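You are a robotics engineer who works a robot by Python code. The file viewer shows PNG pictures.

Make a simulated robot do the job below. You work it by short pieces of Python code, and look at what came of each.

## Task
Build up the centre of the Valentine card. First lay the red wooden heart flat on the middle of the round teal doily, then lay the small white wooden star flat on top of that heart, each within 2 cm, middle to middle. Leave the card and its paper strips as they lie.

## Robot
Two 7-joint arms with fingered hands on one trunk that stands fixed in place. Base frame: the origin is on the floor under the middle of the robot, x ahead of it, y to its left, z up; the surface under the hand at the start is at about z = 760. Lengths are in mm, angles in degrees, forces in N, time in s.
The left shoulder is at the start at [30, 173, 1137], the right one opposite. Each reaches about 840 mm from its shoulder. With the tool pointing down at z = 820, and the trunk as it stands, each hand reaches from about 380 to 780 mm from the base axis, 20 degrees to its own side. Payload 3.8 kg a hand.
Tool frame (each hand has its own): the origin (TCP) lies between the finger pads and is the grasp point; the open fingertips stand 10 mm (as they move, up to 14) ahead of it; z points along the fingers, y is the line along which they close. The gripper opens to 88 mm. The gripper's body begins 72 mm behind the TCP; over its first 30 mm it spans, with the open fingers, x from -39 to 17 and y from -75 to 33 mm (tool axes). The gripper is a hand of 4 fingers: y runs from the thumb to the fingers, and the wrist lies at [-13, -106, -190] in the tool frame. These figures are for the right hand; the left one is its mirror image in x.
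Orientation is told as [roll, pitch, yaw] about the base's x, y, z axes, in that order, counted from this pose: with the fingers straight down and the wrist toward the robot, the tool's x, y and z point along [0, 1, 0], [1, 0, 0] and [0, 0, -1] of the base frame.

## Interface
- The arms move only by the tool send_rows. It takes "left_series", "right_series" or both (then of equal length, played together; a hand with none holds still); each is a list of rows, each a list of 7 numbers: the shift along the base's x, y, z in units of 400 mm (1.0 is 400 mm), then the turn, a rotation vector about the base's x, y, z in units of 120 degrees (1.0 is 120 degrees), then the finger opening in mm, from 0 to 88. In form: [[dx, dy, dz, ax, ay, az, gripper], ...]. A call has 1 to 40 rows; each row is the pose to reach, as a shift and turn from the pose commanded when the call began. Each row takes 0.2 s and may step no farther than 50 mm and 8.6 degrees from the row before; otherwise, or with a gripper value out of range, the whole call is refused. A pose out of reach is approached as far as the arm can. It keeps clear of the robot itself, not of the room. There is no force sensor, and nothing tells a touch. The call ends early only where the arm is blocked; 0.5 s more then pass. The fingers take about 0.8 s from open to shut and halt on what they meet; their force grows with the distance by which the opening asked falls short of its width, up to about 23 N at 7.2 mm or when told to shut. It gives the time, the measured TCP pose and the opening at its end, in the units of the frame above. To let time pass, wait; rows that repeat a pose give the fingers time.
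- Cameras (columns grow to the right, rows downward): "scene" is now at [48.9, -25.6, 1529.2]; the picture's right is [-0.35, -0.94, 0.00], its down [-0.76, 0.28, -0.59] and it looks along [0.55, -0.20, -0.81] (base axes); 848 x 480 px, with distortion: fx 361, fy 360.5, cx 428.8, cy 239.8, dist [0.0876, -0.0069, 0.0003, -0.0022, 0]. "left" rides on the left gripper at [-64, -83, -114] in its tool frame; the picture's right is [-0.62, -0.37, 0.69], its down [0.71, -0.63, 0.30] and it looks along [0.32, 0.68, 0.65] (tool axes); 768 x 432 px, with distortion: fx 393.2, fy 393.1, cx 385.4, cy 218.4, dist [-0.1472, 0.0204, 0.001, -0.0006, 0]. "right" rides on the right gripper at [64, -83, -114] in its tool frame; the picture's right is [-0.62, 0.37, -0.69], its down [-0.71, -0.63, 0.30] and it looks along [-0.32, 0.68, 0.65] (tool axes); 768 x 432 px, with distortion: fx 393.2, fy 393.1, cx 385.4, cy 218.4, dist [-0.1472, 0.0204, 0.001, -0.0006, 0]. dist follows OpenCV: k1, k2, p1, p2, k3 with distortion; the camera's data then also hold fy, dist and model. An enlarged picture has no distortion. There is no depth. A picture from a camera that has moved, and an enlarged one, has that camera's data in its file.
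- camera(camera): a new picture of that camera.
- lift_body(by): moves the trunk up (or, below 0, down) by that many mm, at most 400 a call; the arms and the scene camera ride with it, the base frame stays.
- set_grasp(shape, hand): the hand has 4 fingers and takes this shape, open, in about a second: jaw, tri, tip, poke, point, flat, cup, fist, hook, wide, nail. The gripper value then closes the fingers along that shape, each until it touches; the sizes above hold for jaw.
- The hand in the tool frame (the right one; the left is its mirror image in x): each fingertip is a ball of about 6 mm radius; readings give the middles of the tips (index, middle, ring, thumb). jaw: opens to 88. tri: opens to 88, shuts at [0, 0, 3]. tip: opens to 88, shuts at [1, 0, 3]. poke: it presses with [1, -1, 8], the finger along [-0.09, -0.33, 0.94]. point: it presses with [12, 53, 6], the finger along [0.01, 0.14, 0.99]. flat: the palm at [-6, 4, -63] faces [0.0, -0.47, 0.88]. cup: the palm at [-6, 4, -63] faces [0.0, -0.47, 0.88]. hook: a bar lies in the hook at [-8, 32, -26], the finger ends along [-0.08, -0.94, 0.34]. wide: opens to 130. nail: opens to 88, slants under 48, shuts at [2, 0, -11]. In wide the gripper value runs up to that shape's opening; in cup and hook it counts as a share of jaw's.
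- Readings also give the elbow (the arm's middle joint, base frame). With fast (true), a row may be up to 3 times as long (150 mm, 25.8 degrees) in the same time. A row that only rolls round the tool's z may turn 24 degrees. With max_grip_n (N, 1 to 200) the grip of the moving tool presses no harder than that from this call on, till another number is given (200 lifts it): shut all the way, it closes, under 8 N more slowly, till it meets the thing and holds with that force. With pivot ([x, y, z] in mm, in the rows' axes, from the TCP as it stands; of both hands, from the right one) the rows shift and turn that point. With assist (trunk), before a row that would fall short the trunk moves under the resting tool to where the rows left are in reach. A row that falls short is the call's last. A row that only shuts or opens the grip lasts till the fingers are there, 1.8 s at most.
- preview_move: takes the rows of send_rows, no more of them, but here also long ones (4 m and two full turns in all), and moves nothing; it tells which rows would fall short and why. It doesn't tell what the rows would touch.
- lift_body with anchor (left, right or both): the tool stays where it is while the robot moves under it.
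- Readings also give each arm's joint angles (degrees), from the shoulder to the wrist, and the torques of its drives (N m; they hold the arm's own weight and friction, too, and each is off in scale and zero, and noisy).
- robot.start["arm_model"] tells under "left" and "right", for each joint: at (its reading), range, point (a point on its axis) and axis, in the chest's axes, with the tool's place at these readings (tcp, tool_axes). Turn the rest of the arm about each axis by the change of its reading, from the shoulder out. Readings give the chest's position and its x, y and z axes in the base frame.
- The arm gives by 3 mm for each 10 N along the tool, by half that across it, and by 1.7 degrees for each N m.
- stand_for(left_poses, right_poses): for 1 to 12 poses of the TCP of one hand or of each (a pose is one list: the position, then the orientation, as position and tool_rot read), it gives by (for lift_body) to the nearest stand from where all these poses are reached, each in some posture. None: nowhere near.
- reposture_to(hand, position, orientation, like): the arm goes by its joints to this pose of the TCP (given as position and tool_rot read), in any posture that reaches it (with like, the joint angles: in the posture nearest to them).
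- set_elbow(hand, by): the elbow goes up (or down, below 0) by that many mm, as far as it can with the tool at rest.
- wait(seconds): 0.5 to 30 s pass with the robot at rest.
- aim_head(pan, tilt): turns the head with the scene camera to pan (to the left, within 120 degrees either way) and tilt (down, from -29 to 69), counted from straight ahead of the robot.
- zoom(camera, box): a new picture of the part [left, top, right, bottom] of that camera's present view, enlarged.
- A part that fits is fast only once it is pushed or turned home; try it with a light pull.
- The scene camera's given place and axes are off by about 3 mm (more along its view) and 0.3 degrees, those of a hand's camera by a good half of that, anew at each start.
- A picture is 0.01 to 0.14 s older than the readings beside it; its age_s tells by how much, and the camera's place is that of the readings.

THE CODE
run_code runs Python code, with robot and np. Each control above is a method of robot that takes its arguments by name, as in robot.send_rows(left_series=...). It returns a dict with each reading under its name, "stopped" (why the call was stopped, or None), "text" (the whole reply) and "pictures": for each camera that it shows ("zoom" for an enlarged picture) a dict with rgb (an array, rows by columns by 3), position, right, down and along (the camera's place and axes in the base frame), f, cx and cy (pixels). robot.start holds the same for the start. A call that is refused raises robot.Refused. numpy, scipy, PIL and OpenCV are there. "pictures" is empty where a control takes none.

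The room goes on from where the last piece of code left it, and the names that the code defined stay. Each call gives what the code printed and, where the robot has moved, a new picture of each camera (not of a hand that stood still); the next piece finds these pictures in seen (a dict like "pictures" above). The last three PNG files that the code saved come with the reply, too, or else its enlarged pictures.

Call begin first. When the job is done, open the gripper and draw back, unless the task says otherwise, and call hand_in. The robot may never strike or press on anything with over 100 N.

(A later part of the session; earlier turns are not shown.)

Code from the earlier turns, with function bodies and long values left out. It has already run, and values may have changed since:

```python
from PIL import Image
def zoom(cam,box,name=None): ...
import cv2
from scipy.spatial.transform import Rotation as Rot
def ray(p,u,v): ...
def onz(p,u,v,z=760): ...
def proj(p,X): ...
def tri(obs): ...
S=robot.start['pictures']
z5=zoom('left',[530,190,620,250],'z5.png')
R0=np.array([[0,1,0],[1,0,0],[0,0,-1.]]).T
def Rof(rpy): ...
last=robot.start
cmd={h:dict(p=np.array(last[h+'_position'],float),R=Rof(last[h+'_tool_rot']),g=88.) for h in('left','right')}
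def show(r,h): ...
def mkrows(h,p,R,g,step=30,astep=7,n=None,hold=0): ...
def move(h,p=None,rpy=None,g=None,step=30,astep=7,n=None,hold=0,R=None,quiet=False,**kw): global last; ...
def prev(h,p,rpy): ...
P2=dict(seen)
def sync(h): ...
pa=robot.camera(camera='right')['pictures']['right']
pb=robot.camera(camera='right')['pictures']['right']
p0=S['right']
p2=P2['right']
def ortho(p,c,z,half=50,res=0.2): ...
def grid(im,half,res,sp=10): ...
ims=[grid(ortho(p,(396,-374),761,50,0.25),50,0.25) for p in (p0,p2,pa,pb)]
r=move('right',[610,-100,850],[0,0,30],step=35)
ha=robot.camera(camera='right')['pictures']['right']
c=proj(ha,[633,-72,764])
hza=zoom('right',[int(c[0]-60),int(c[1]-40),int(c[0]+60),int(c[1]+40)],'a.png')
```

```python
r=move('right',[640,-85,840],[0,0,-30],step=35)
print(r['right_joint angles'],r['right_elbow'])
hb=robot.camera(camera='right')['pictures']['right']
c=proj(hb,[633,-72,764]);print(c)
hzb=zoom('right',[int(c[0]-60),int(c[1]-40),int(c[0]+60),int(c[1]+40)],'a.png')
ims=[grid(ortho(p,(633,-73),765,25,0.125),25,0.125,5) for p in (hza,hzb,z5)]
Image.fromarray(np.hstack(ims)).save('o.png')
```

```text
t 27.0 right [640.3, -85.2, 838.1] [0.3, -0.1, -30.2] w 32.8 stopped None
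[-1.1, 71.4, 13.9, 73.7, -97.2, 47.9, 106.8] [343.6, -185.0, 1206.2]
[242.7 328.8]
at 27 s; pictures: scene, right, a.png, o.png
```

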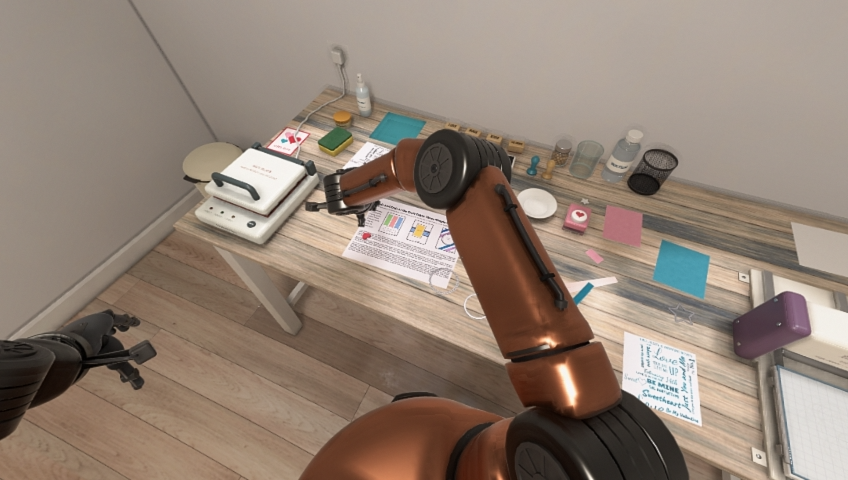

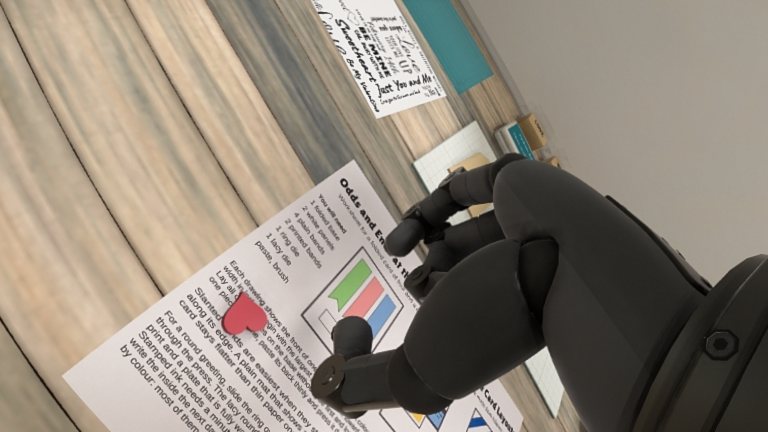

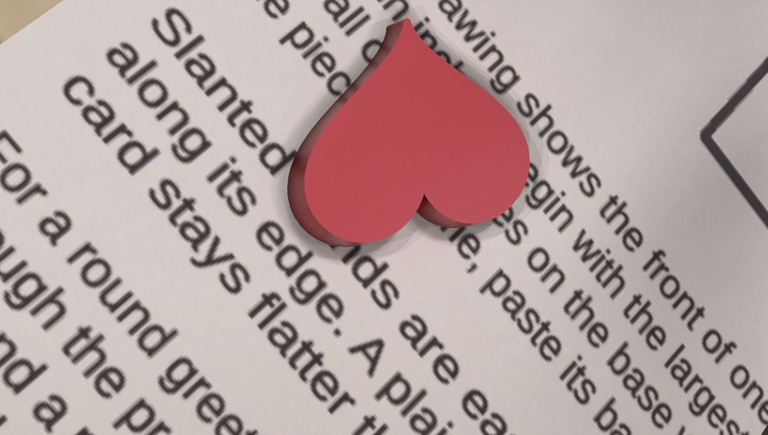

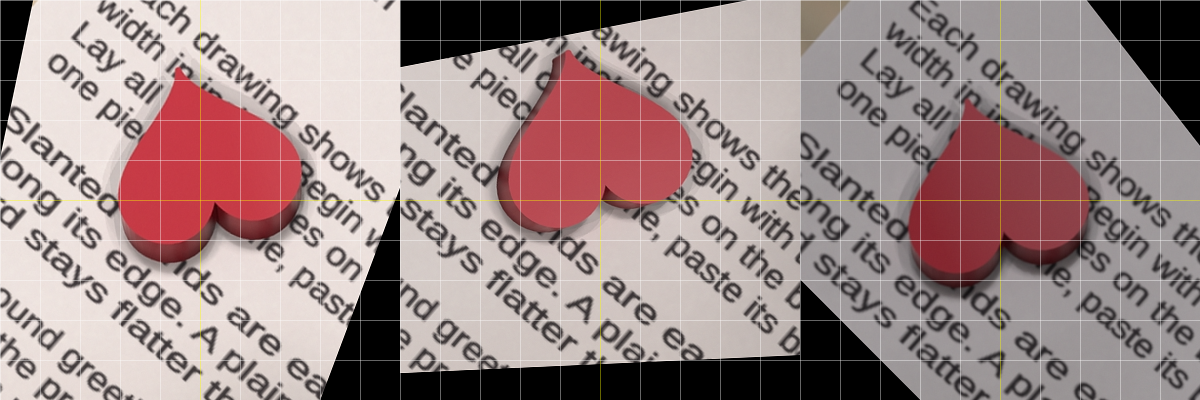

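```python
print('tip',tri([(hza,517,160),(hzb,408,18)]))
print('notch',tri([(hza,408,240),(hzb,425,194)]))
print('corner',tri([(ha,181,155),(hb,63,376)]))
from scipy.optimize import least_squares
sift=cv2.SIFT_create()
def match(pA,pB,c,half,res=0.4,z=760.5,tol=7):
    A=ortho(pA,c,z,half,res);B=ortho(pB,c,z,half,res)
    ka,da=sift.detectAndCompute(cv2.cvtColor(A,cv2.COLOR_RGB2GRAY),None)
    kb,db=sift.detectAndCompute(cv2.cvtColor(B,cv2.COLOR_RGB2GRAY),None)
    if da is None or db is None: return []
    ms=cv2.BFMatcher().knnMatch(da,db,k=2)
    w=lambda pt:np.array([c[0]+half-pt[1]*res,c[1]+half-pt[0]*res,z])
    pr=[(w(ka[m.queryIdx].pt),w(kb[m.trainIdx].pt)) for m,n in ms if m.distance<0.75*n.distance]
    pr=[q for q in pr if np.linalg.norm(q[0]-q[1])<tol]
    if len(pr)<8: return []
    a=np.array([q[0][:2] for q in pr]);b=np.array([q[1][:2] for q in pr])
    H,inl=cv2.findHomography(a,b,cv2.RANSAC,0.5)
    pr=[q for q,i in zip(pr,inl.ravel()) if i]
    print(len(pr),np.mean([q[0]-q[1] for q in pr],0))
    return [(proj(pA,q[0]),proj(pB,q[1])) for q in pr]
pairs=[]
for A,B,c,half in [(ha,hb,(630,-80),130),(pa,pb,(420,-350),140),(p2,pb,(450,-330),160),(p0,pb,(450,-280),200),(p0,pa,(450,-330),160),(p2,pa,(450,-350),160),(p0,hb,(600,-150),150),(p0,ha,(570,-130),150),(p0,p2,(450,-330),160)]:
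    m=match(A,B,c,half)
    if m: pairs.append((A,B,m[:60] if len(m)<=60 else [m[i] for i in np.linspace(0,len(m)-1,60).astype(int)]))
```

```text
tip (array([652.3, -70.1, 761.8]), [np.float64(0.409115397671599), np.float64(0.40911539767176713)])
notch (array([635.1, -74.9, 761.8]), [np.float64(0.3926887396748185), np.float64(0.3926887396749272)])
corner (array([601.9,   1.5, 758.1]), [np.float64(0.37054193436315935), np.float64(0.3705419343630745)])
369 [-2.2 -0.8  0. ]
535 [0.9 0.7 0. ]
515 [1.3 0.5 0. ]
314 [0.2 0.2 0. ]
224 [-0.7 -0.2  0. ]
593 [ 0.4 -0.1  0. ]
9 [0.3 0.9 0. ]
246 [-1.2 -0.1  0. ]
at 27 s; pictures: none, as the robot has not moved
```

```python
def corr(p,x):
    M=np.array([p['right'],p['down'],p['along']]).T
    U,_,Vt=np.linalg.svd(M);M=U@Vt
    q=dict(p);q['position']=np.array(p['position'])+M@x[:3]
    M2=M@Rot.from_rotvec(x[3:6],degrees=True).as_matrix()
    q['right'],q['down'],q['along']=M2.T
    return q
def planepts(p,uv,z):
    K=np.array([[p['f'],0,p['cx']],[0,p.get('fy',p['f']),p['cy']],[0,0,1.]])
    d=np.array(p['dist'],float) if p.get('dist') is not None else np.zeros(5)
    xy=cv2.undistortPointsIter(np.array(uv,float)[:,None],K,d,None,None,(3,50,1e-9))[:,0]
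    D=xy[:,:1]*p['right']+xy[:,1:]*p['down']+p['along']
    return p['position']+D*((z-p['position'][2])/D[:,2:3])
def fit(pairs):
    views=[]
    for A,B,m in pairs:
        for v in (A,B):
            if not any(v is w for w in views): views.append(v)
    idx=lambda v:[i for i,w in enumerate(views) if w is v][0]
    def res(x):
        out=[x[:3]/1.8,x[3:6]/0.18,[(x[6]-760)/5]]
        vs=[]
        for i,v in enumerate(views):
            e=x[7+6*i:13+6*i];vs.append(corr(v,x[:6]+e));out+=[e[:3]/0.5,e[3:]/0.12]
        for A,B,m in pairs:
            a=planepts(vs[idx(A)],[q[0] for q in m],x[6]);b=planepts(vs[idx(B)],[q[1] for q in m],x[6])
            out.append((a-b)[:,:2].ravel()/0.6)
        return np.concatenate(out)
    x0=np.zeros(7+6*len(views));x0[6]=760
    s=least_squares(res,x0,loss='soft_l1')
    cov=np.linalg.inv(s.jac.T@s.jac)
    with np.printoptions(precision=2):
        print(s.x[:7],np.sqrt(np.diag(cov))[:7]);print(s.x[7:].reshape(-1,6))
    return s.x,views
X,views=fit(pairs)
ims=[grid(ortho(corr(p,X[:6]),(636,-74),X[6]+4,25,0.125),25,0.125,5) for p in (hza,hzb)]
Image.fromarray(np.hstack(ims)).save('o.png')
```

```text
[  0.98   0.46   0.91  -0.02   0.08   0.01 760.51] [1.46 0.87 1.39 0.1  0.1  0.09 2.04]
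[[ 0.11 -0.12 -0.2   0.06  0.03 -0.07]
 [-0.13  0.14  0.13 -0.07 -0.01  0.04]
 [ 0.12 -0.14  0.   -0.01  0.02  0.01]
 [-0.19  0.23  0.44 -0.07  0.    0.09]
 [ 0.57  0.13 -0.6   0.05 -0.05 -0.05]
 [-0.26 -0.18  0.19  0.02  0.04 -0.01]]
at 27 s; pictures: o.png
```

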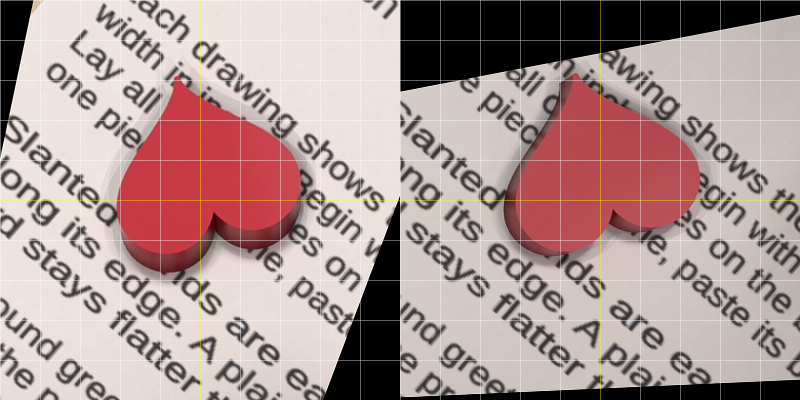

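```python
CAL=X[:6].copy();ZT=760.5
def outline(p,c,z,maskf,half=25,res=0.1):
    im=ortho(corr(p,CAL),c,z,half,res)
    m=maskf(im.astype(int)).astype(np.uint8)
    cs,_=cv2.findContours(m,cv2.RETR_EXTERNAL,cv2.CHAIN_APPROX_NONE)
    k=max(cs,key=cv2.contourArea)[:,0]
    M=cv2.moments(k)
    w=lambda u,v:np.stack([c[0]+half-v*res,c[1]+half-u*res],-1)
    return w(k[:,0],k[:,1]),w(M['m10']/M['m00'],M['m01']/M['m00'])
red=lambda im:(im[...,0]>160)&(im[...,0]-im[...,1]>80)
for p in (hza,hzb):
    o,cen=outline(p,(638,-74),764.5,red);print('cen',cen)
    ws=[(a,np.ptp(o@np.array([np.cos(np.radians(a)),np.sin(np.radians(a))]))) for a in range(-90,90,5)]
    print([(a,round(float(w),1)) for a,w in ws])
def tcp_for(mid,yaw,z):
    R=Rof([0,0,yaw]);p=np.array([mid[0],mid[1],z])-R@np.array([2,0,0.]);return p
HM=np.array([638.5,-72.3]);HY=-28
r=move('right',tcp_for(HM,HY,790),[0,0,HY],g=32,step=20)
r=move('right',tcp_for(HM,HY,768),step=8,hold=1)
print(r['right_fingertips'],r['right_joint torques'])
zz=zoom('right',[290,210,450,370],'a.png')
```

```text
cen [639.  -74.4]
[(-90, 22.9), (-85, 23.1), (-80, 23.3), (-75, 23.4), (-70, 23.3), (-65, 23.2), (-60, 23.0), (-55, 22.7), (-50, 22.4), (-45, 21.9), (-40, 21.5), (-35, 20.9), (-30, 20.8), (-25, 21.3), (-20, 21.7), (-15, 22.0), (-10, 22.1), (-5, 22.2), (0, 22.1), (5, 22.0), (10, 21.7), (15, 21.3), (20, 21.6), (25, 21.9), (30, 22.1), (35, 22.2), (40, 22.1), (45, 21.9), (50, 21.7), (55, 21.3), (60, 20.9), (65, 20.8), (70, 21.3), (75, 21.8), (80, 22.3), (85, 22.6)]
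cen [639.3 -74.3]
[(-90, 22.8), (-85, 23.2), (-80, 23.3), (-75, 23.4), (-70, 23.3), (-65, 23.2), (-60, 23.0), (-55, 22.7), (-50, 22.4), (-45, 21.9), (-40, 21.4), (-35, 20.9), (-30, 20.7), (-25, 21.2), (-20, 21.7), (-15, 22.0), (-10, 22.1), (-5, 22.2), (0, 22.1), (5, 22.0), (10, 21.7), (15, 21.3), (20, 21.5), (25, 21.8), (30, 22.1), (35, 22.1), (40, 22.1), (45, 21.9), (50, 21.7), (55, 21.3), (60, 20.8), (65, 20.7), (70, 21.3), (75, 21.8), (80, 22.2), (85, 22.6)]
t 28.1 right [638.9, -74.2, 787.9] [0.2, -0.4, -28.3] w 32.0 stopped None
t 29.1 right [639.5, -75.8, 767.6] [0.2, -0.4, -28.3] w 32.0 stopped None
[[0.6, 21.6, -9.3], [-7.5, -2.9, -40.0], [-21.1, -6.1, -46.8], [1.2, -21.9, -11.1]] [-4.83, -15.39, 2.32, -3.41, -0.32, -0.03, 0.01]
at 29 s; pictures: scene, right, a.png
```

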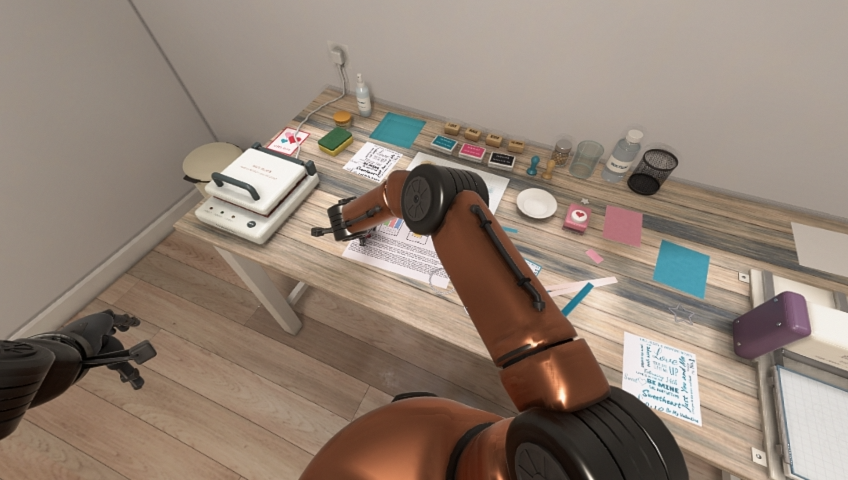

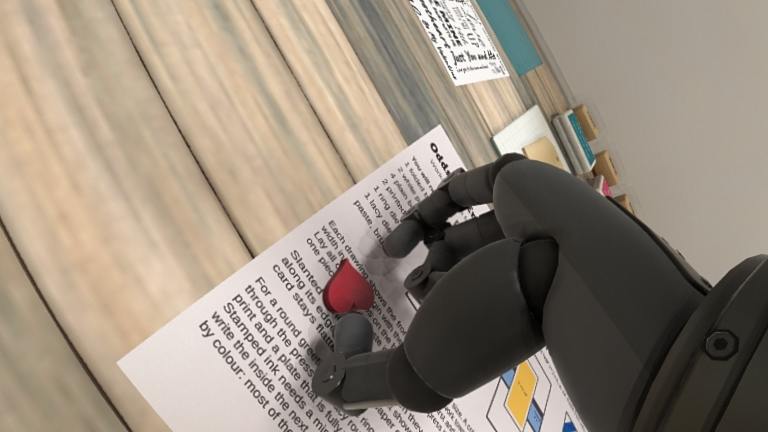

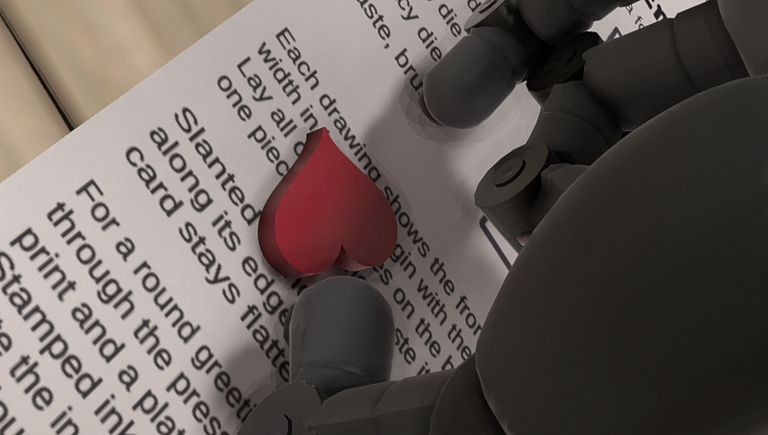

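```python
def tipsW(r,h='right'):
    R=Rof(r[h+'_tool_rot']);p=np.array(r[h+'_position'])
    return [p+R@np.array(r[h+'_fingertips'][i]) for i in (0,3)]
def overlay(zz,r,c,ztop,name='o.png',half=30,res=0.1):
    q=corr(zz,CAL)
    im=np.ascontiguousarray(zz['rgb']).copy()
    T=tipsW(r)
    for t in T:
        u=proj(q,t);d=(t-q['position'])@q['along']
        cv2.circle(im,(int(u[0]),int(u[1])),int(6*q['f']/d),(0,255,0),1)
    Image.fromarray(im).save('t_'+name)
    o=grid(ortho(q,c,ztop,half,res),half,res,5)
    pix=lambda t:(int((c[1]+half-t[1])/res),int((c[0]+half-t[0])/res))
    for t in T: cv2.circle(o,pix(t),int(6/res),(0,255,0),1)
    cv2.line(o,pix(T[0]),pix(T[1]),(0,255,0),1)
    Image.fromarray(o).save(name)
    print('tips',T)
overlay(zz,r,(638,-74),764.5)
```

```text
tips [array([658.7, -85.5, 777.1]), array([620.7, -64.4, 778.6])]
at 29 s; pictures: t_o.png, o.png
```

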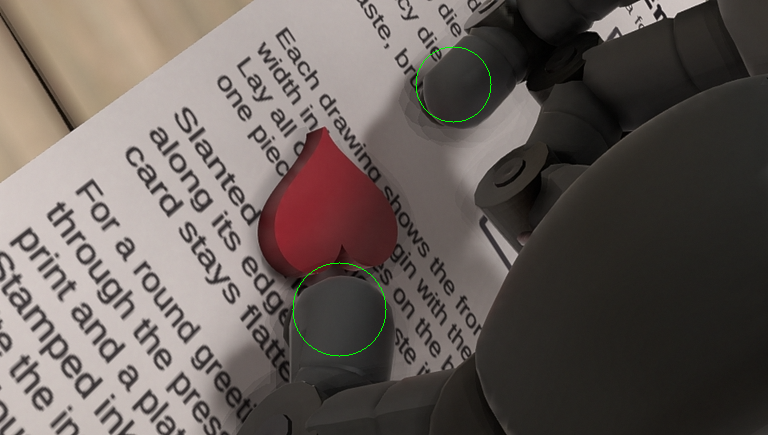

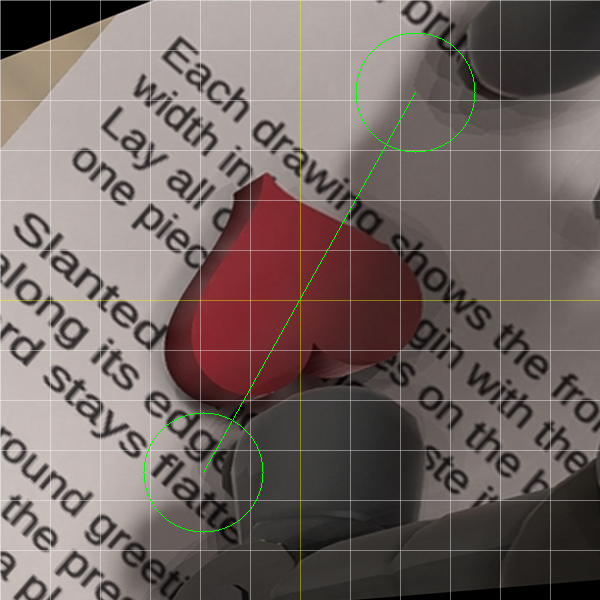

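```python
p=cmd['right']['p']+np.array([-2.2,2.0,0])
def rep(r):
    print(cmd['right']['p'],r['right_position'],r['right_tool_rot'],r['right_gripper_width'],r['right_fingertips'][0],r['right_fingertips'][3],r['right_joint torques'])
pics=[]
for z in [764,761,759,758,757]:
    p[2]=z
    r=move('right',p.copy(),hold=1,quiet=True);rep(r)
    pics.append((r,zoom('right',[290,210,450,370])))
zz=pics[-1][1]
overlay(zz,r,(638,-74),764.5)
```

```text
[635.4 -72.1 764. ] [636.4, -73.3, 763.5] [0.2, -0.4, -28.3] 32.0 [0.6, 21.6, -9.3] [1.2, -21.9, -11.1] [-5.09, -15.44, 2.25, -3.37, -0.33, 0.12, 0.02]
[635.4 -72.1 761. ] [636.9, -73.7, 760.1] [0.2, -0.4, -28.3] 32.0 [0.6, 21.6, -9.3] [1.2, -21.9, -11.1] [-4.68, -15.59, 2.17, -3.59, -0.46, 0.05, 0.06]
[635.4 -72.1 759. ] [635.6, -72.6, 758.4] [0.2, -0.4, -28.3] 32.0 [0.6, 21.6, -9.3] [1.2, -21.9, -11.1] [-4.78, -15.76, 2.37, -3.3, -0.46, 0.04, 0.04]
[635.4 -72.1 758. ] [635.5, -73.7, 756.7] [0.2, -0.4, -28.3] 32.0 [0.6, 21.6, -9.3] [1.2, -21.9, -11.1] [-4.88, -16.33, 2.17, -2.83, -0.47, -0.02, 0.1]
[635.4 -72.1 757. ] [634.8, -72.8, 756.1] [0.2, -0.4, -28.3] 32.0 [0.6, 21.6, -9.3] [1.2, -21.9, -11.1] [-4.75, -15.4, 2.2, -3.45, -0.39, 0.02, -0.01]
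tips [array([654. , -82.5, 765.6]), array([616. , -61.4, 767.1])]
at 32 s; pictures: scene, right, t_o.png, o.png
```

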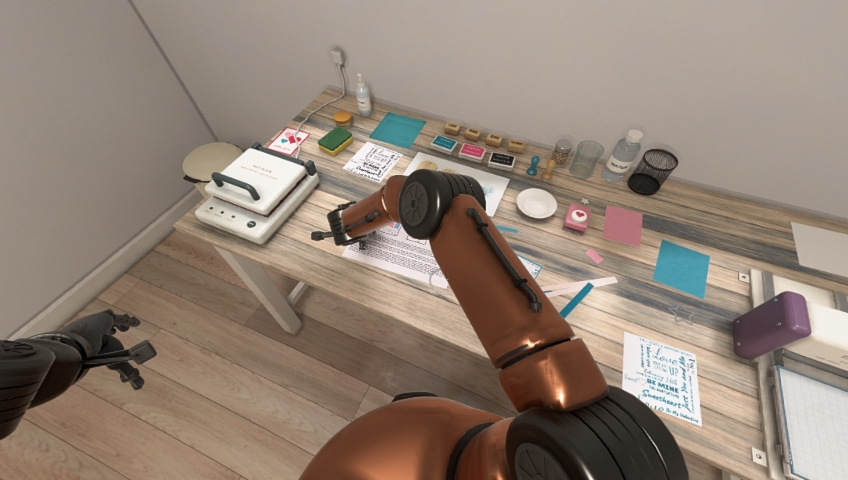

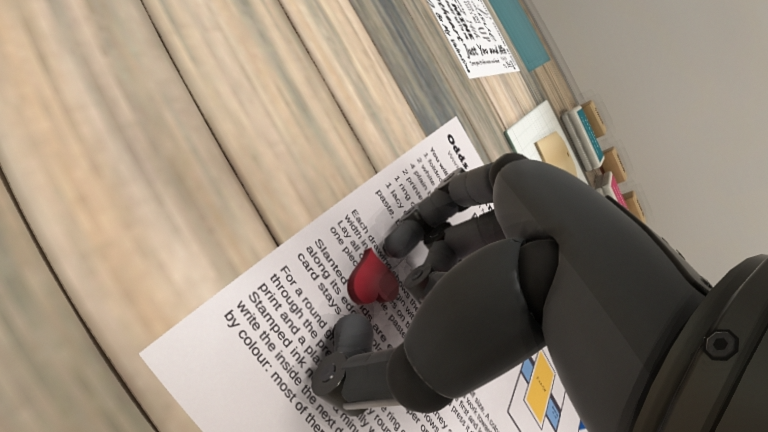

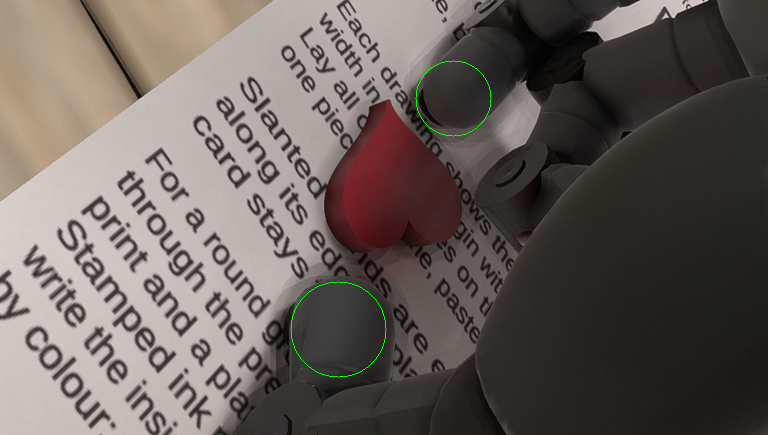

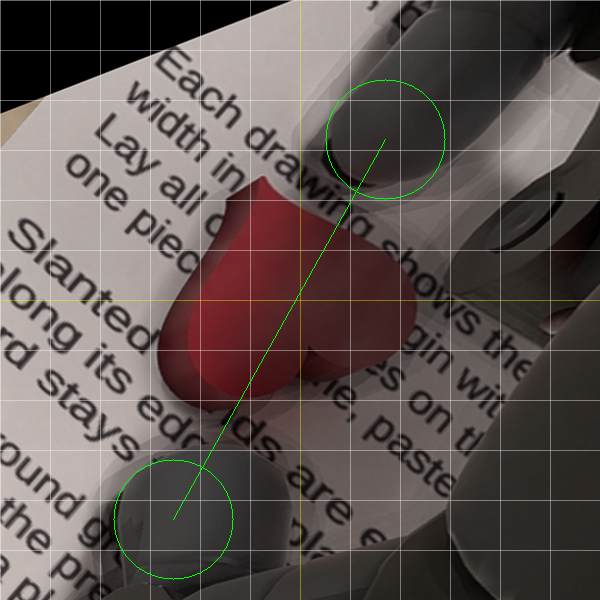

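```python
CR=np.array([[-0.62,0.37,-0.69],[-0.71,-0.63,0.30],[-0.32,0.68,0.65]]).T
# exact mount from the start data
p0=S['right'];Rt=Rof(robot.start['right_tool_rot']);M=np.array([p0['right'],p0['down'],p0['along']]).T
CR=Rt.T@M;CP=Rt.T@(p0['position']-np.array(robot.start['right_position']));print(CP)
with np.printoptions(precision=3):print(CR)
def toolpose(p):
    M=np.array([p['right'],p['down'],p['along']]).T;R=M@CR.T
    return np.array(p['position'])-R@CP,R
def locate(p,ref,c,half,z=ZT):
    # position of p's camera relative to ref (rotation as read)
    q=corr(p,CAL);rf=corr(ref,CAL)
    m=match(q,rf,c,half,res=0.15,z=z)
    W=planepts(rf,[a[1] for a in m],z);uv=[a[0] for a in m]
    def res(x):
        qq=dict(q);qq['position']=q['position']+x
        return (planepts(qq,uv,z)-W)[:,:2].ravel()
    s=least_squares(res,np.zeros(3),loss='soft_l1',f_scale=0.1)
    return s.x
with np.printoptions(precision=2):
  for r_,p_ in pics:
    tp,_=toolpose(p_);d=locate(p_,pics[0][1],(630,-60),45)
    print(r_['right_position'],tp,tp+d)
```

```text
[  62.7  -84.1 -114.6]
[[-0.62  -0.715 -0.324]
 [ 0.368 -0.63   0.684]
 [-0.693  0.305  0.653]]
1804 [0. 0. 0.]
[636.4, -73.3, 763.5] [636.91 -72.13 763.12] [636.91 -72.13 763.12]
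984 [ 0.65 -0.37  0.  ]
[636.9, -73.7, 760.1] [637.66 -72.38 760.36] [636.97 -71.94 760.45]
826 [0.94 0.83 0.  ]
[635.6, -72.6, 758.4] [637.25 -70.86 758.1 ] [636.2  -71.49 758.38]
799 [ 0.54 -0.67  0.  ]
[635.5, -73.7, 756.7] [636.82 -73.16 756.98] [636.17 -72.29 757.26]
778 [0.46 0.61 0.  ]
[634.8, -72.8, 756.1] [636.92 -71.46 756.11] [636.2  -71.59 756.78]
at 32 s; pictures: none, as the robot has not moved
```

```python
def relview(zz,r,ztop_rel,name='o.png',half=30,res=0.1):
    # overlay using the picture's own pose, so reading noise cancels
    tp,R=toolpose(zz);q=corr(zz,CAL)
    T=[tp+R@np.array(r['right_fingertips'][i]) for i in (0,3)]
    c=(T[0]+T[1])/2
    o=grid(ortho(q,c,tp[2]+ztop_rel,half,res),half,res,5)
    pix=lambda t:(int((c[1]+half-t[1])/res),int((c[0]+half-t[0])/res))
    for t in T: cv2.circle(o,pix(t),int(6/res),(0,255,0),1)
    cv2.line(o,pix(T[0]),pix(T[1]),(0,255,0),1)
    Image.fromarray(o).save(name);print('tool',tp,'mid',c)
p=cmd['right']['p'].copy();p[2]=759
move('right',p.copy(),quiet=True)
p[:2]+=np.array([-0.2,-1.5])
move('right',p.copy(),quiet=True)
for z in [757,756,755]:
    p[2]=z
    r=move('right',p.copy(),hold=1,quiet=True);rep(r)
    pics.append((r,zoom('right',[290,210,450,370],'a.png')))
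    tp,_=toolpose(pics[-1][1]);d=locate(pics[-1][1],pics[0][1],(630,-60),45)
    with np.printoptions(precision=2):print(tp+d)
relview(pics[-1][1],r,8.5)
```

```text
[635.2 -73.6 757. ] [635.9, -73.3, 756.1] [0.2, -0.4, -28.3] 32.0 [0.6, 21.6, -9.3] [1.2, -21.9, -11.1] [-4.88, -15.65, 2.15, -2.93, -0.41, 0.1, 0.09]
818 [ 1.1 -0.4  0. ]
[636.44 -72.49 756.49]
[635.2 -73.6 756. ] [636.1, -73.4, 756.0] [0.2, -0.4, -28.3] 31.9 [0.6, 21.6, -9.3] [1.2, -21.9, -11.1] [-4.85, -15.43, 2.11, -3.02, -0.37, 0.01, 0.07]
805 [ 1.1 -0.3  0. ]
[636.59 -72.57 756.37]
[635.2 -73.6 755. ] [635.8, -73.8, 755.3] [0.2, -0.4, -28.3] 32.4 [0.8, 22.0, -12.0] [1.2, -21.9, -11.1] [-4.41, -14.24, 2.56, -2.57, -0.19, -0.05, 0.0]
767 [ 0.5 -0.7  0. ]
[636.15 -72.35 755.86]
tool [636.7 -73.2 755.7] mid [637.1 -72.4 767.2]
at 35 s; pictures: scene, a.png, o.png
```

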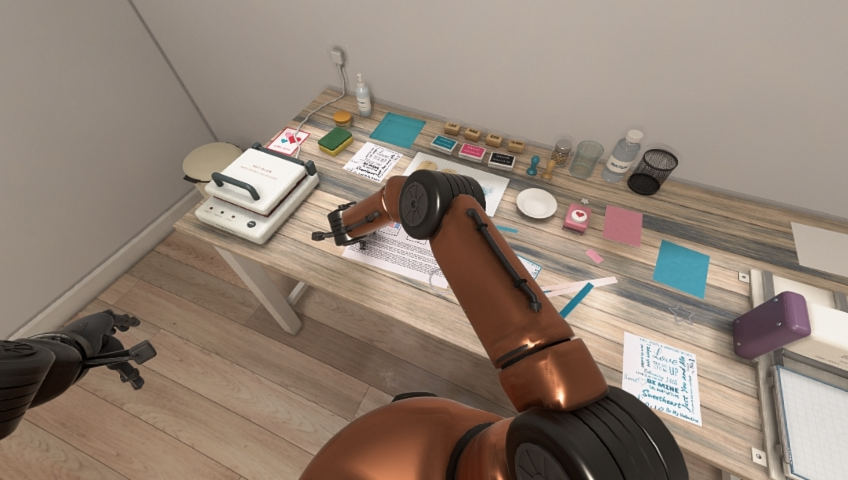

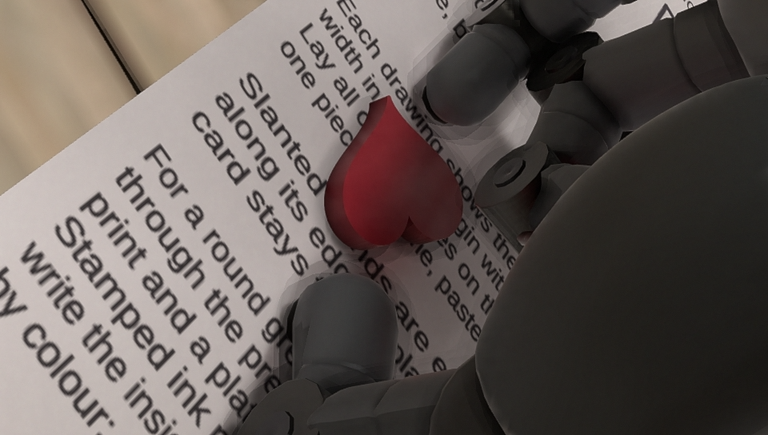

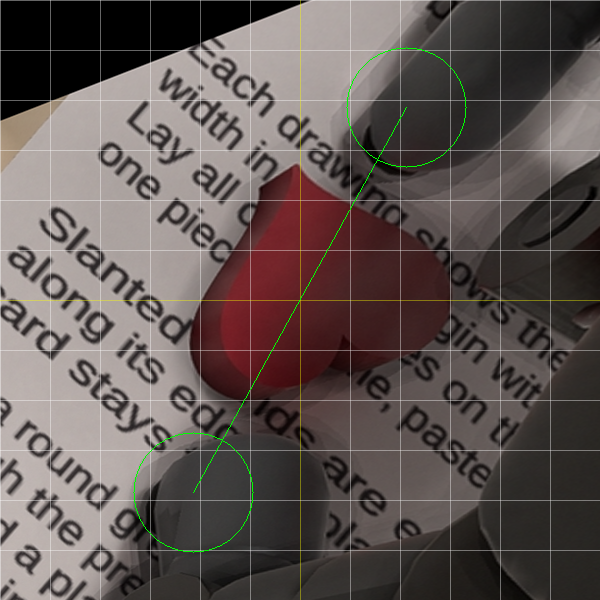

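```python
p[2]=755.6
move('right',p.copy(),quiet=True)
r=move('right',g=0,hold=2,quiet=True,max_grip_n=5);rep(r)
zz=zoom('right',[290,210,450,370],'a.png')
```

```text
[635.2 -73.6 755.6] [635.0, -73.1, 755.6] [0.2, -0.4, -28.3] 21.6 [3.0, 11.9, -10.3] [1.5, -21.0, -11.8] [-4.29, -14.97, 2.29, -2.48, -0.28, 0.03, 0.05]
at 37 s; pictures: scene, right, a.png
```

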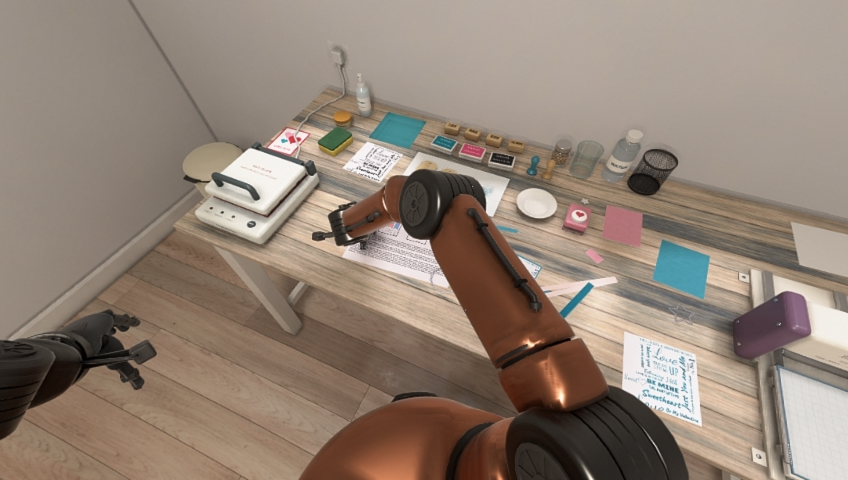

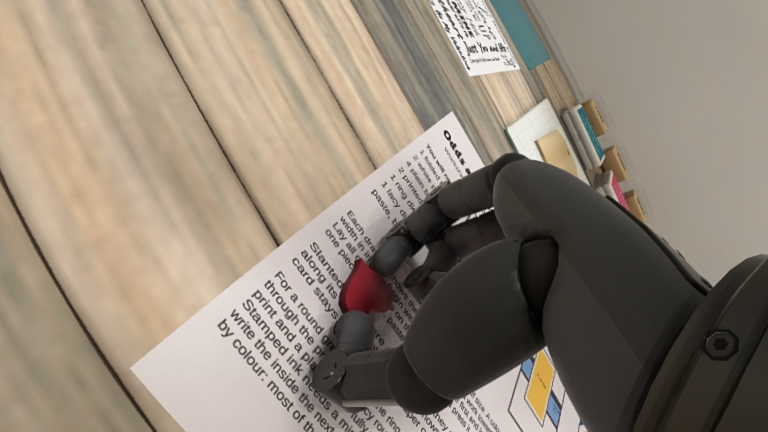

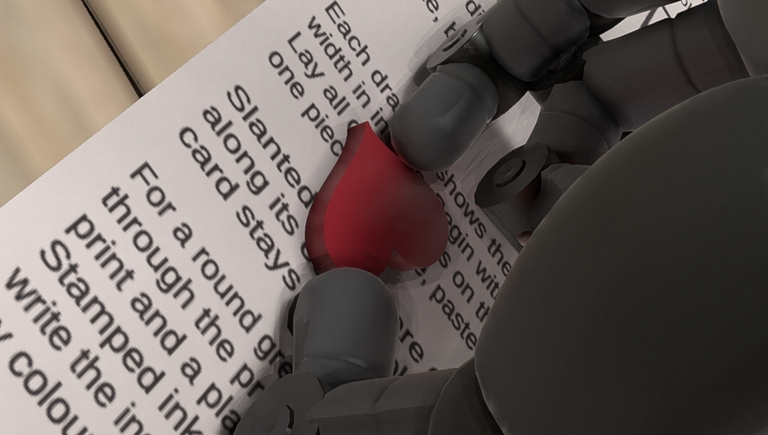

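```python
p[2]=760
r=move('right',p.copy(),step=2.5,hold=1,quiet=True);rep(r)
zz=zoom('right',[290,210,450,370],'a.png')
p[2]=776
r=move('right',p.copy(),step=8,hold=1,quiet=True);rep(r)
zz=zoom('right',[290,210,450,370],'b.png')
```

```text
[635.2 -73.6 760. ] [635.9, -74.9, 760.4] [0.2, -0.4, -28.3] 13.0 [3.6, 8.8, -9.4] [2.5, -18.2, -10.8] [-4.88, -15.44, 2.41, -3.33, -0.44, 0.05, 0.04]
[635.2 -73.6 776. ] [635.7, -73.3, 776.2] [0.2, -0.4, -28.3] 13.0 [3.6, 8.8, -9.4] [2.5, -18.2, -10.8] [-4.38, -15.93, 2.36, -2.63, -0.33, 0.06, 0.01]
at 39 s; pictures: scene, right, a.png, b.png
```

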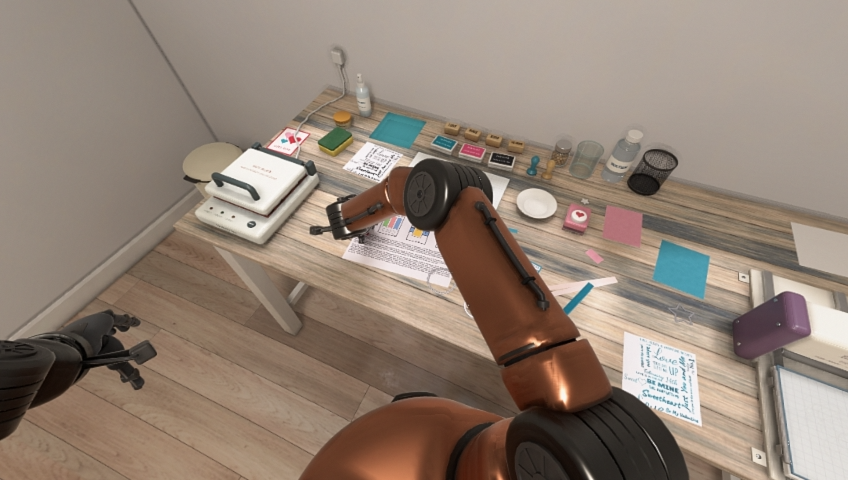

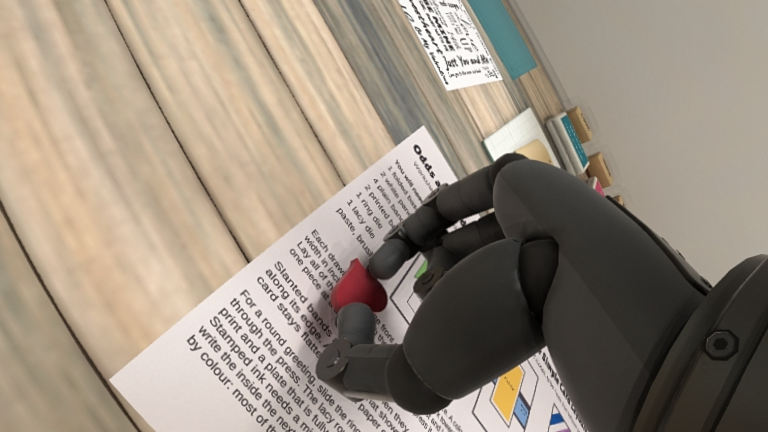

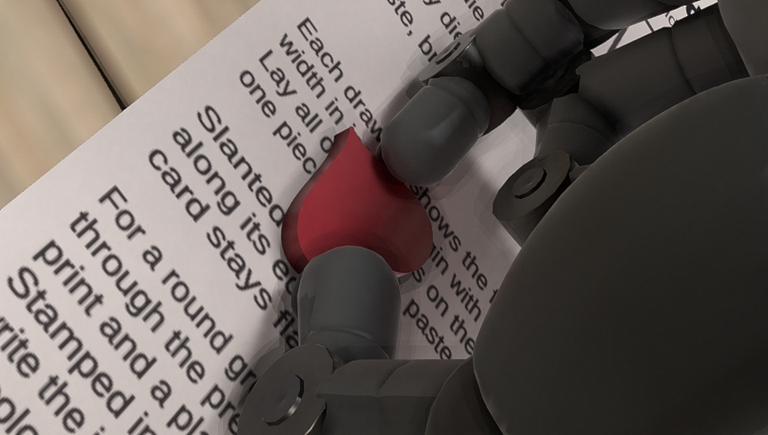

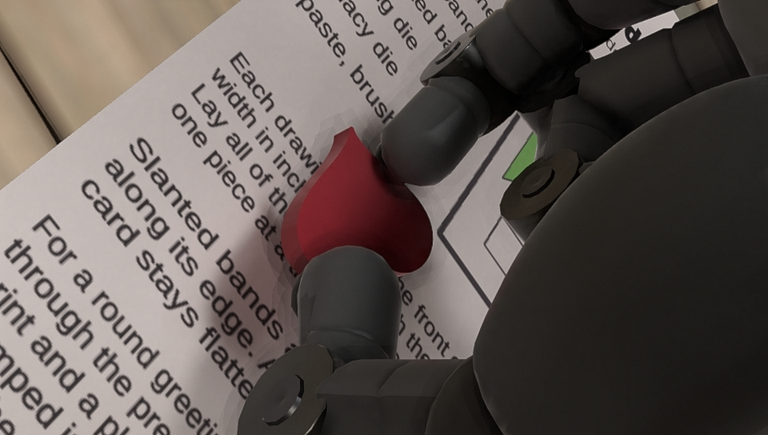

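```python
hold0=zz
r=robot.wait(seconds=2);rep(r)
hold1=zoom('right',[290,210,450,370],'a.png')
def redmask(p):
    im=p['rgb'].astype(int);return (im[...,0]-im[...,1]>45)&(im[...,0]>1.9*im[...,1])
for q in (hold0,hold1):
    m=redmask(q);ys,xs=np.nonzero(m);print(m.sum(),xs.mean(),ys.mean())
relview(hold1,r,6)
prev('right',[396,-372,785],[0,0,20])
prev('right',[396,-372,785],[0,0,80])
```

```text
[635.2 -73.6 776. ] [635.8, -73.6, 775.8] [0.2, -0.4, -28.3] 13.0 [3.6, 8.8, -9.4] [2.5, -18.2, -10.8] [-4.87, -15.77, 2.26, -3.02, -0.38, 0.11, 0.07]
7995 336.9029393370857 204.2311444652908
8251 337.99806084111015 205.06326505878076
tool [637.9 -74.4 775.8] mid [635.2 -69.5 785.9]
every row is in reach
right fingertips at the last pose, as now bent (base frame): [[403.0, -366.0, 795.0], [396.0, -380.0, 832.0], [399.0, -394.0, 839.0], [378.0, -377.0, 796.0]]
every row is in reach
right fingertips at the last pose, as now bent (base frame): [[395.0, -363.0, 795.0], [403.0, -376.0, 832.0], [416.0, -380.0, 839.0], [391.0, -390.0, 796.0]]
at 41 s; pictures: scene, a.png, o.png
```

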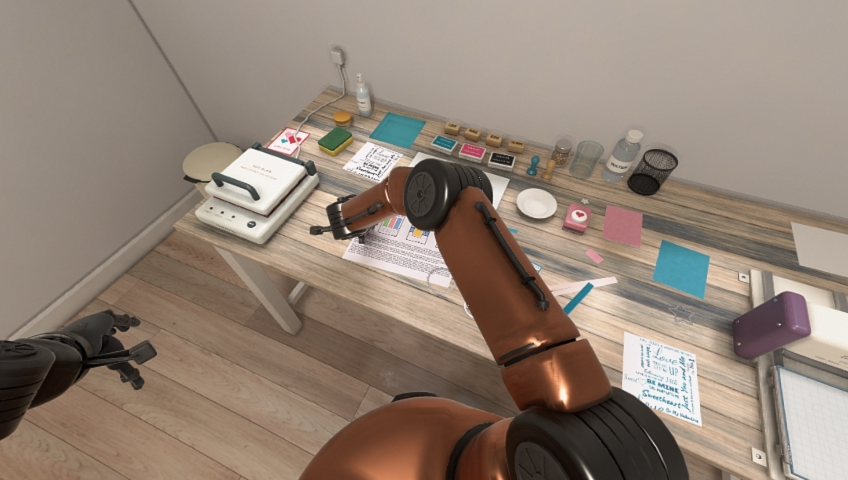

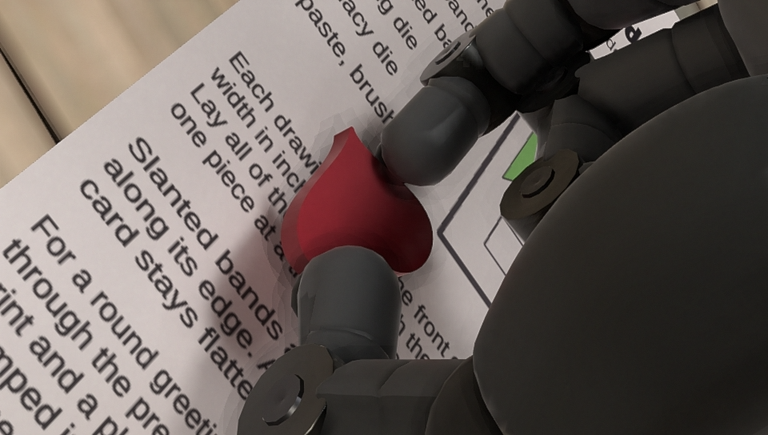

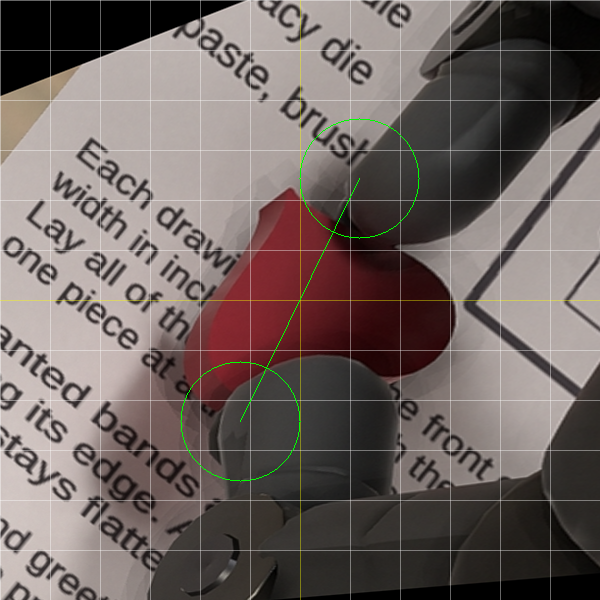

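```python
p[2]=788
move('right',p.copy(),step=6,quiet=True)
DO=np.array([394.,-375.])
YP=80
tgt=np.array([*DO,788])-Rof([0,0,YP])@np.array([0,-4.5,0])
mid=(cmd['right']['p']+tgt)/2
r=move('right',mid,[0,0,26],step=12,astep=4,quiet=True);rep(r)
zz=zoom('right',[290,210,450,370],'a.png')
if r['right_gripper_width']>9:
    r=move('right',tgt,[0,0,YP],step=12,astep=4,hold=1,quiet=True);rep(r)
    zz=zoom('right',[250,190,450,390],'b.png')
print(r['right_joint angles'],r['right_elbow'])
```

```text
[ 515.  -222.1  788. ] [513.0, -222.3, 788.6] [0.0, 0.0, 25.9] 0.3 [4.0, 1.2, -11.2] [1.6, -6.7, -12.1] [-3.92, -13.07, 3.95, -1.56, -0.18, -0.12, 0.08]
[38.2, 58.0, 21.6, 104.1, -161.9, 10.6, 98.3] [266.8, -382.2, 1211.2]
at 46 s; pictures: scene, right, a.png
```

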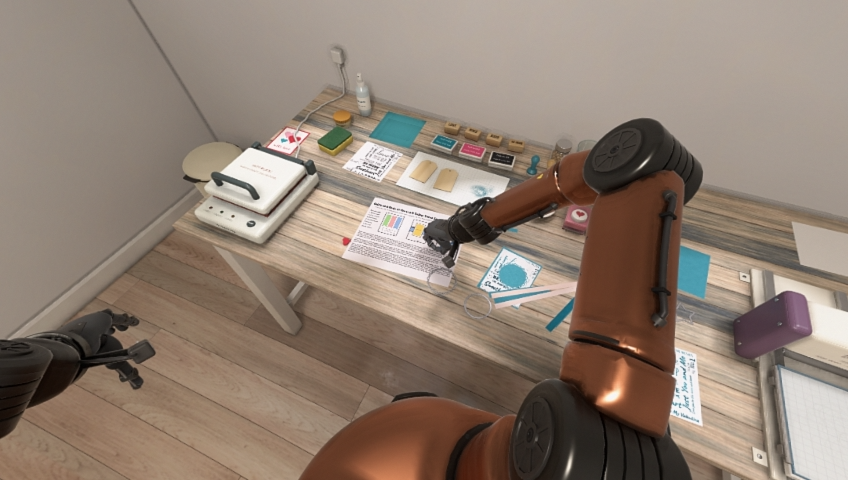

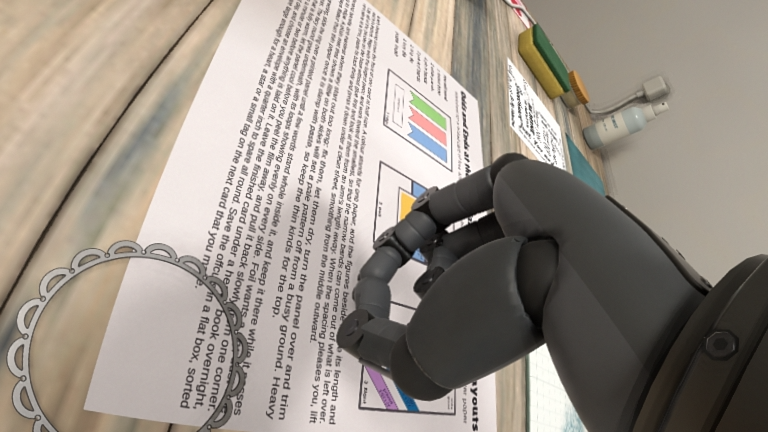

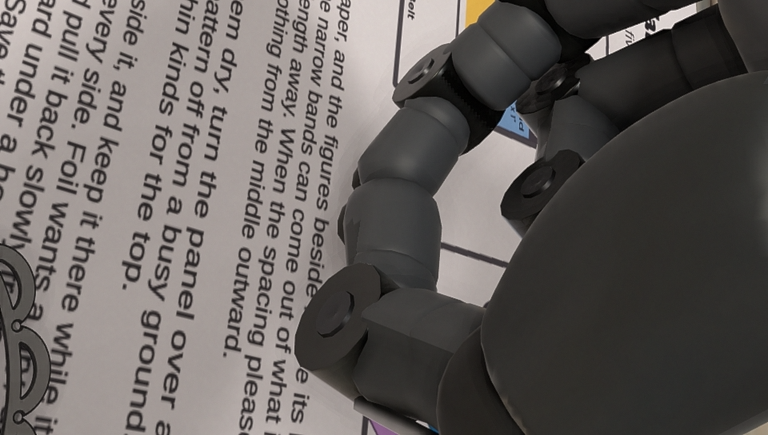

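```python
r=move('right',[515,-222,850],g=34,step=20)
zh=zoom('scene',[320,215,400,275],'a.png')
print(onz(seen['scene'],346,241,764))
```

```text
t 47.0 right [515.3, -221.0, 850.3] [0.1, 0.0, 25.7] w 33.3 stopped None
[640.1 -16.8 764. ]
at 47 s; pictures: scene, right, a.png
```

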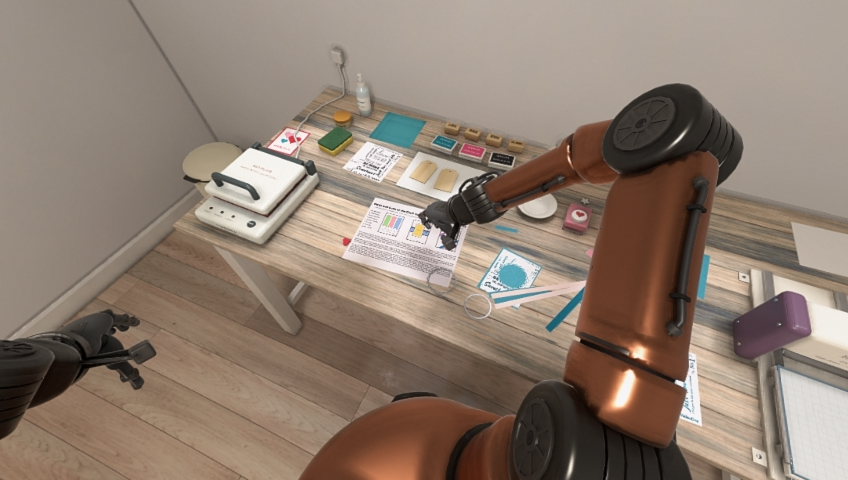

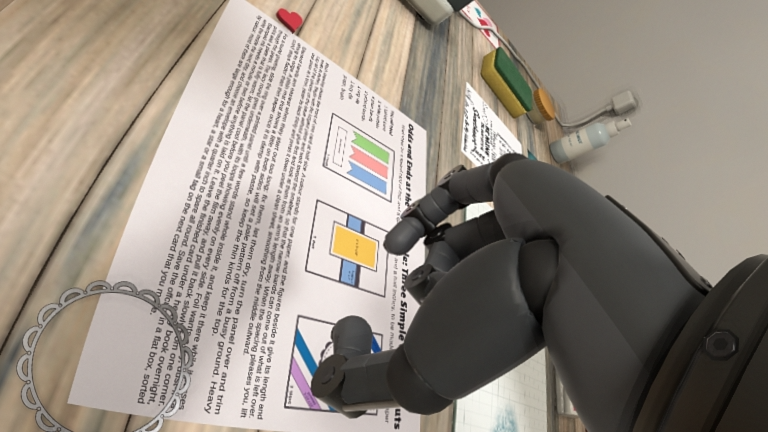

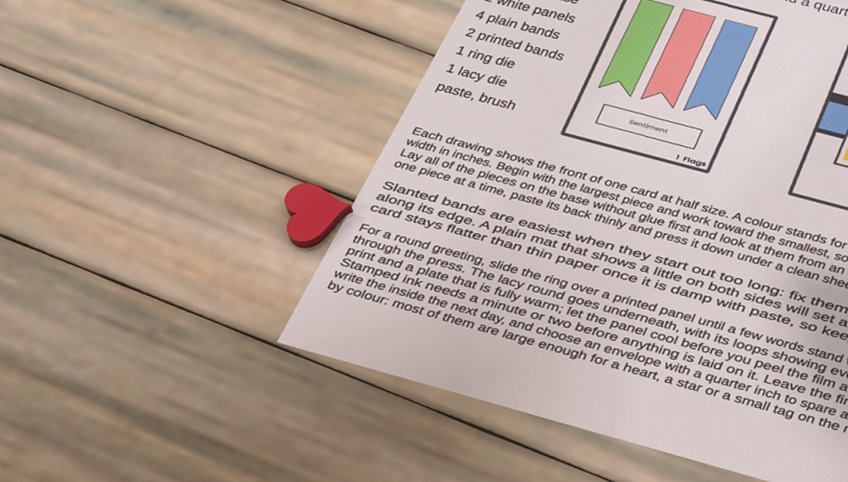

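```python
Lp=np.array([430,170,1100.]);d=Lp-np.array(seen['scene']['position']);d/=np.linalg.norm(d)
a=np.array([0,1,0.]);ax=np.cross(a,d);ang=np.arccos(a@d)
RL=Rot.from_rotvec(ax/np.linalg.norm(ax)*ang).as_matrix()@R0
RL=Rot.from_rotvec(d*np.radians(-25)).as_matrix()@RL
with np.printoptions(precision=2):print(RL)
rows=mkrows('left',Lp,RL,88)
print(robot.preview_move(left_series=rows)['text'])
```

```text
[[ 0.63  0.78 -0.01]
 [ 0.32 -0.27 -0.91]
 [-0.71  0.57 -0.42]]
every row is in reach
left fingertips at the last pose, as now bent (base frame): [[464.0, 154.0, 1131.0], [473.0, 157.0, 1121.0], [482.0, 164.0, 1113.0], [390.0, 183.0, 1072.0]]
at 47 s; pictures: scene
```

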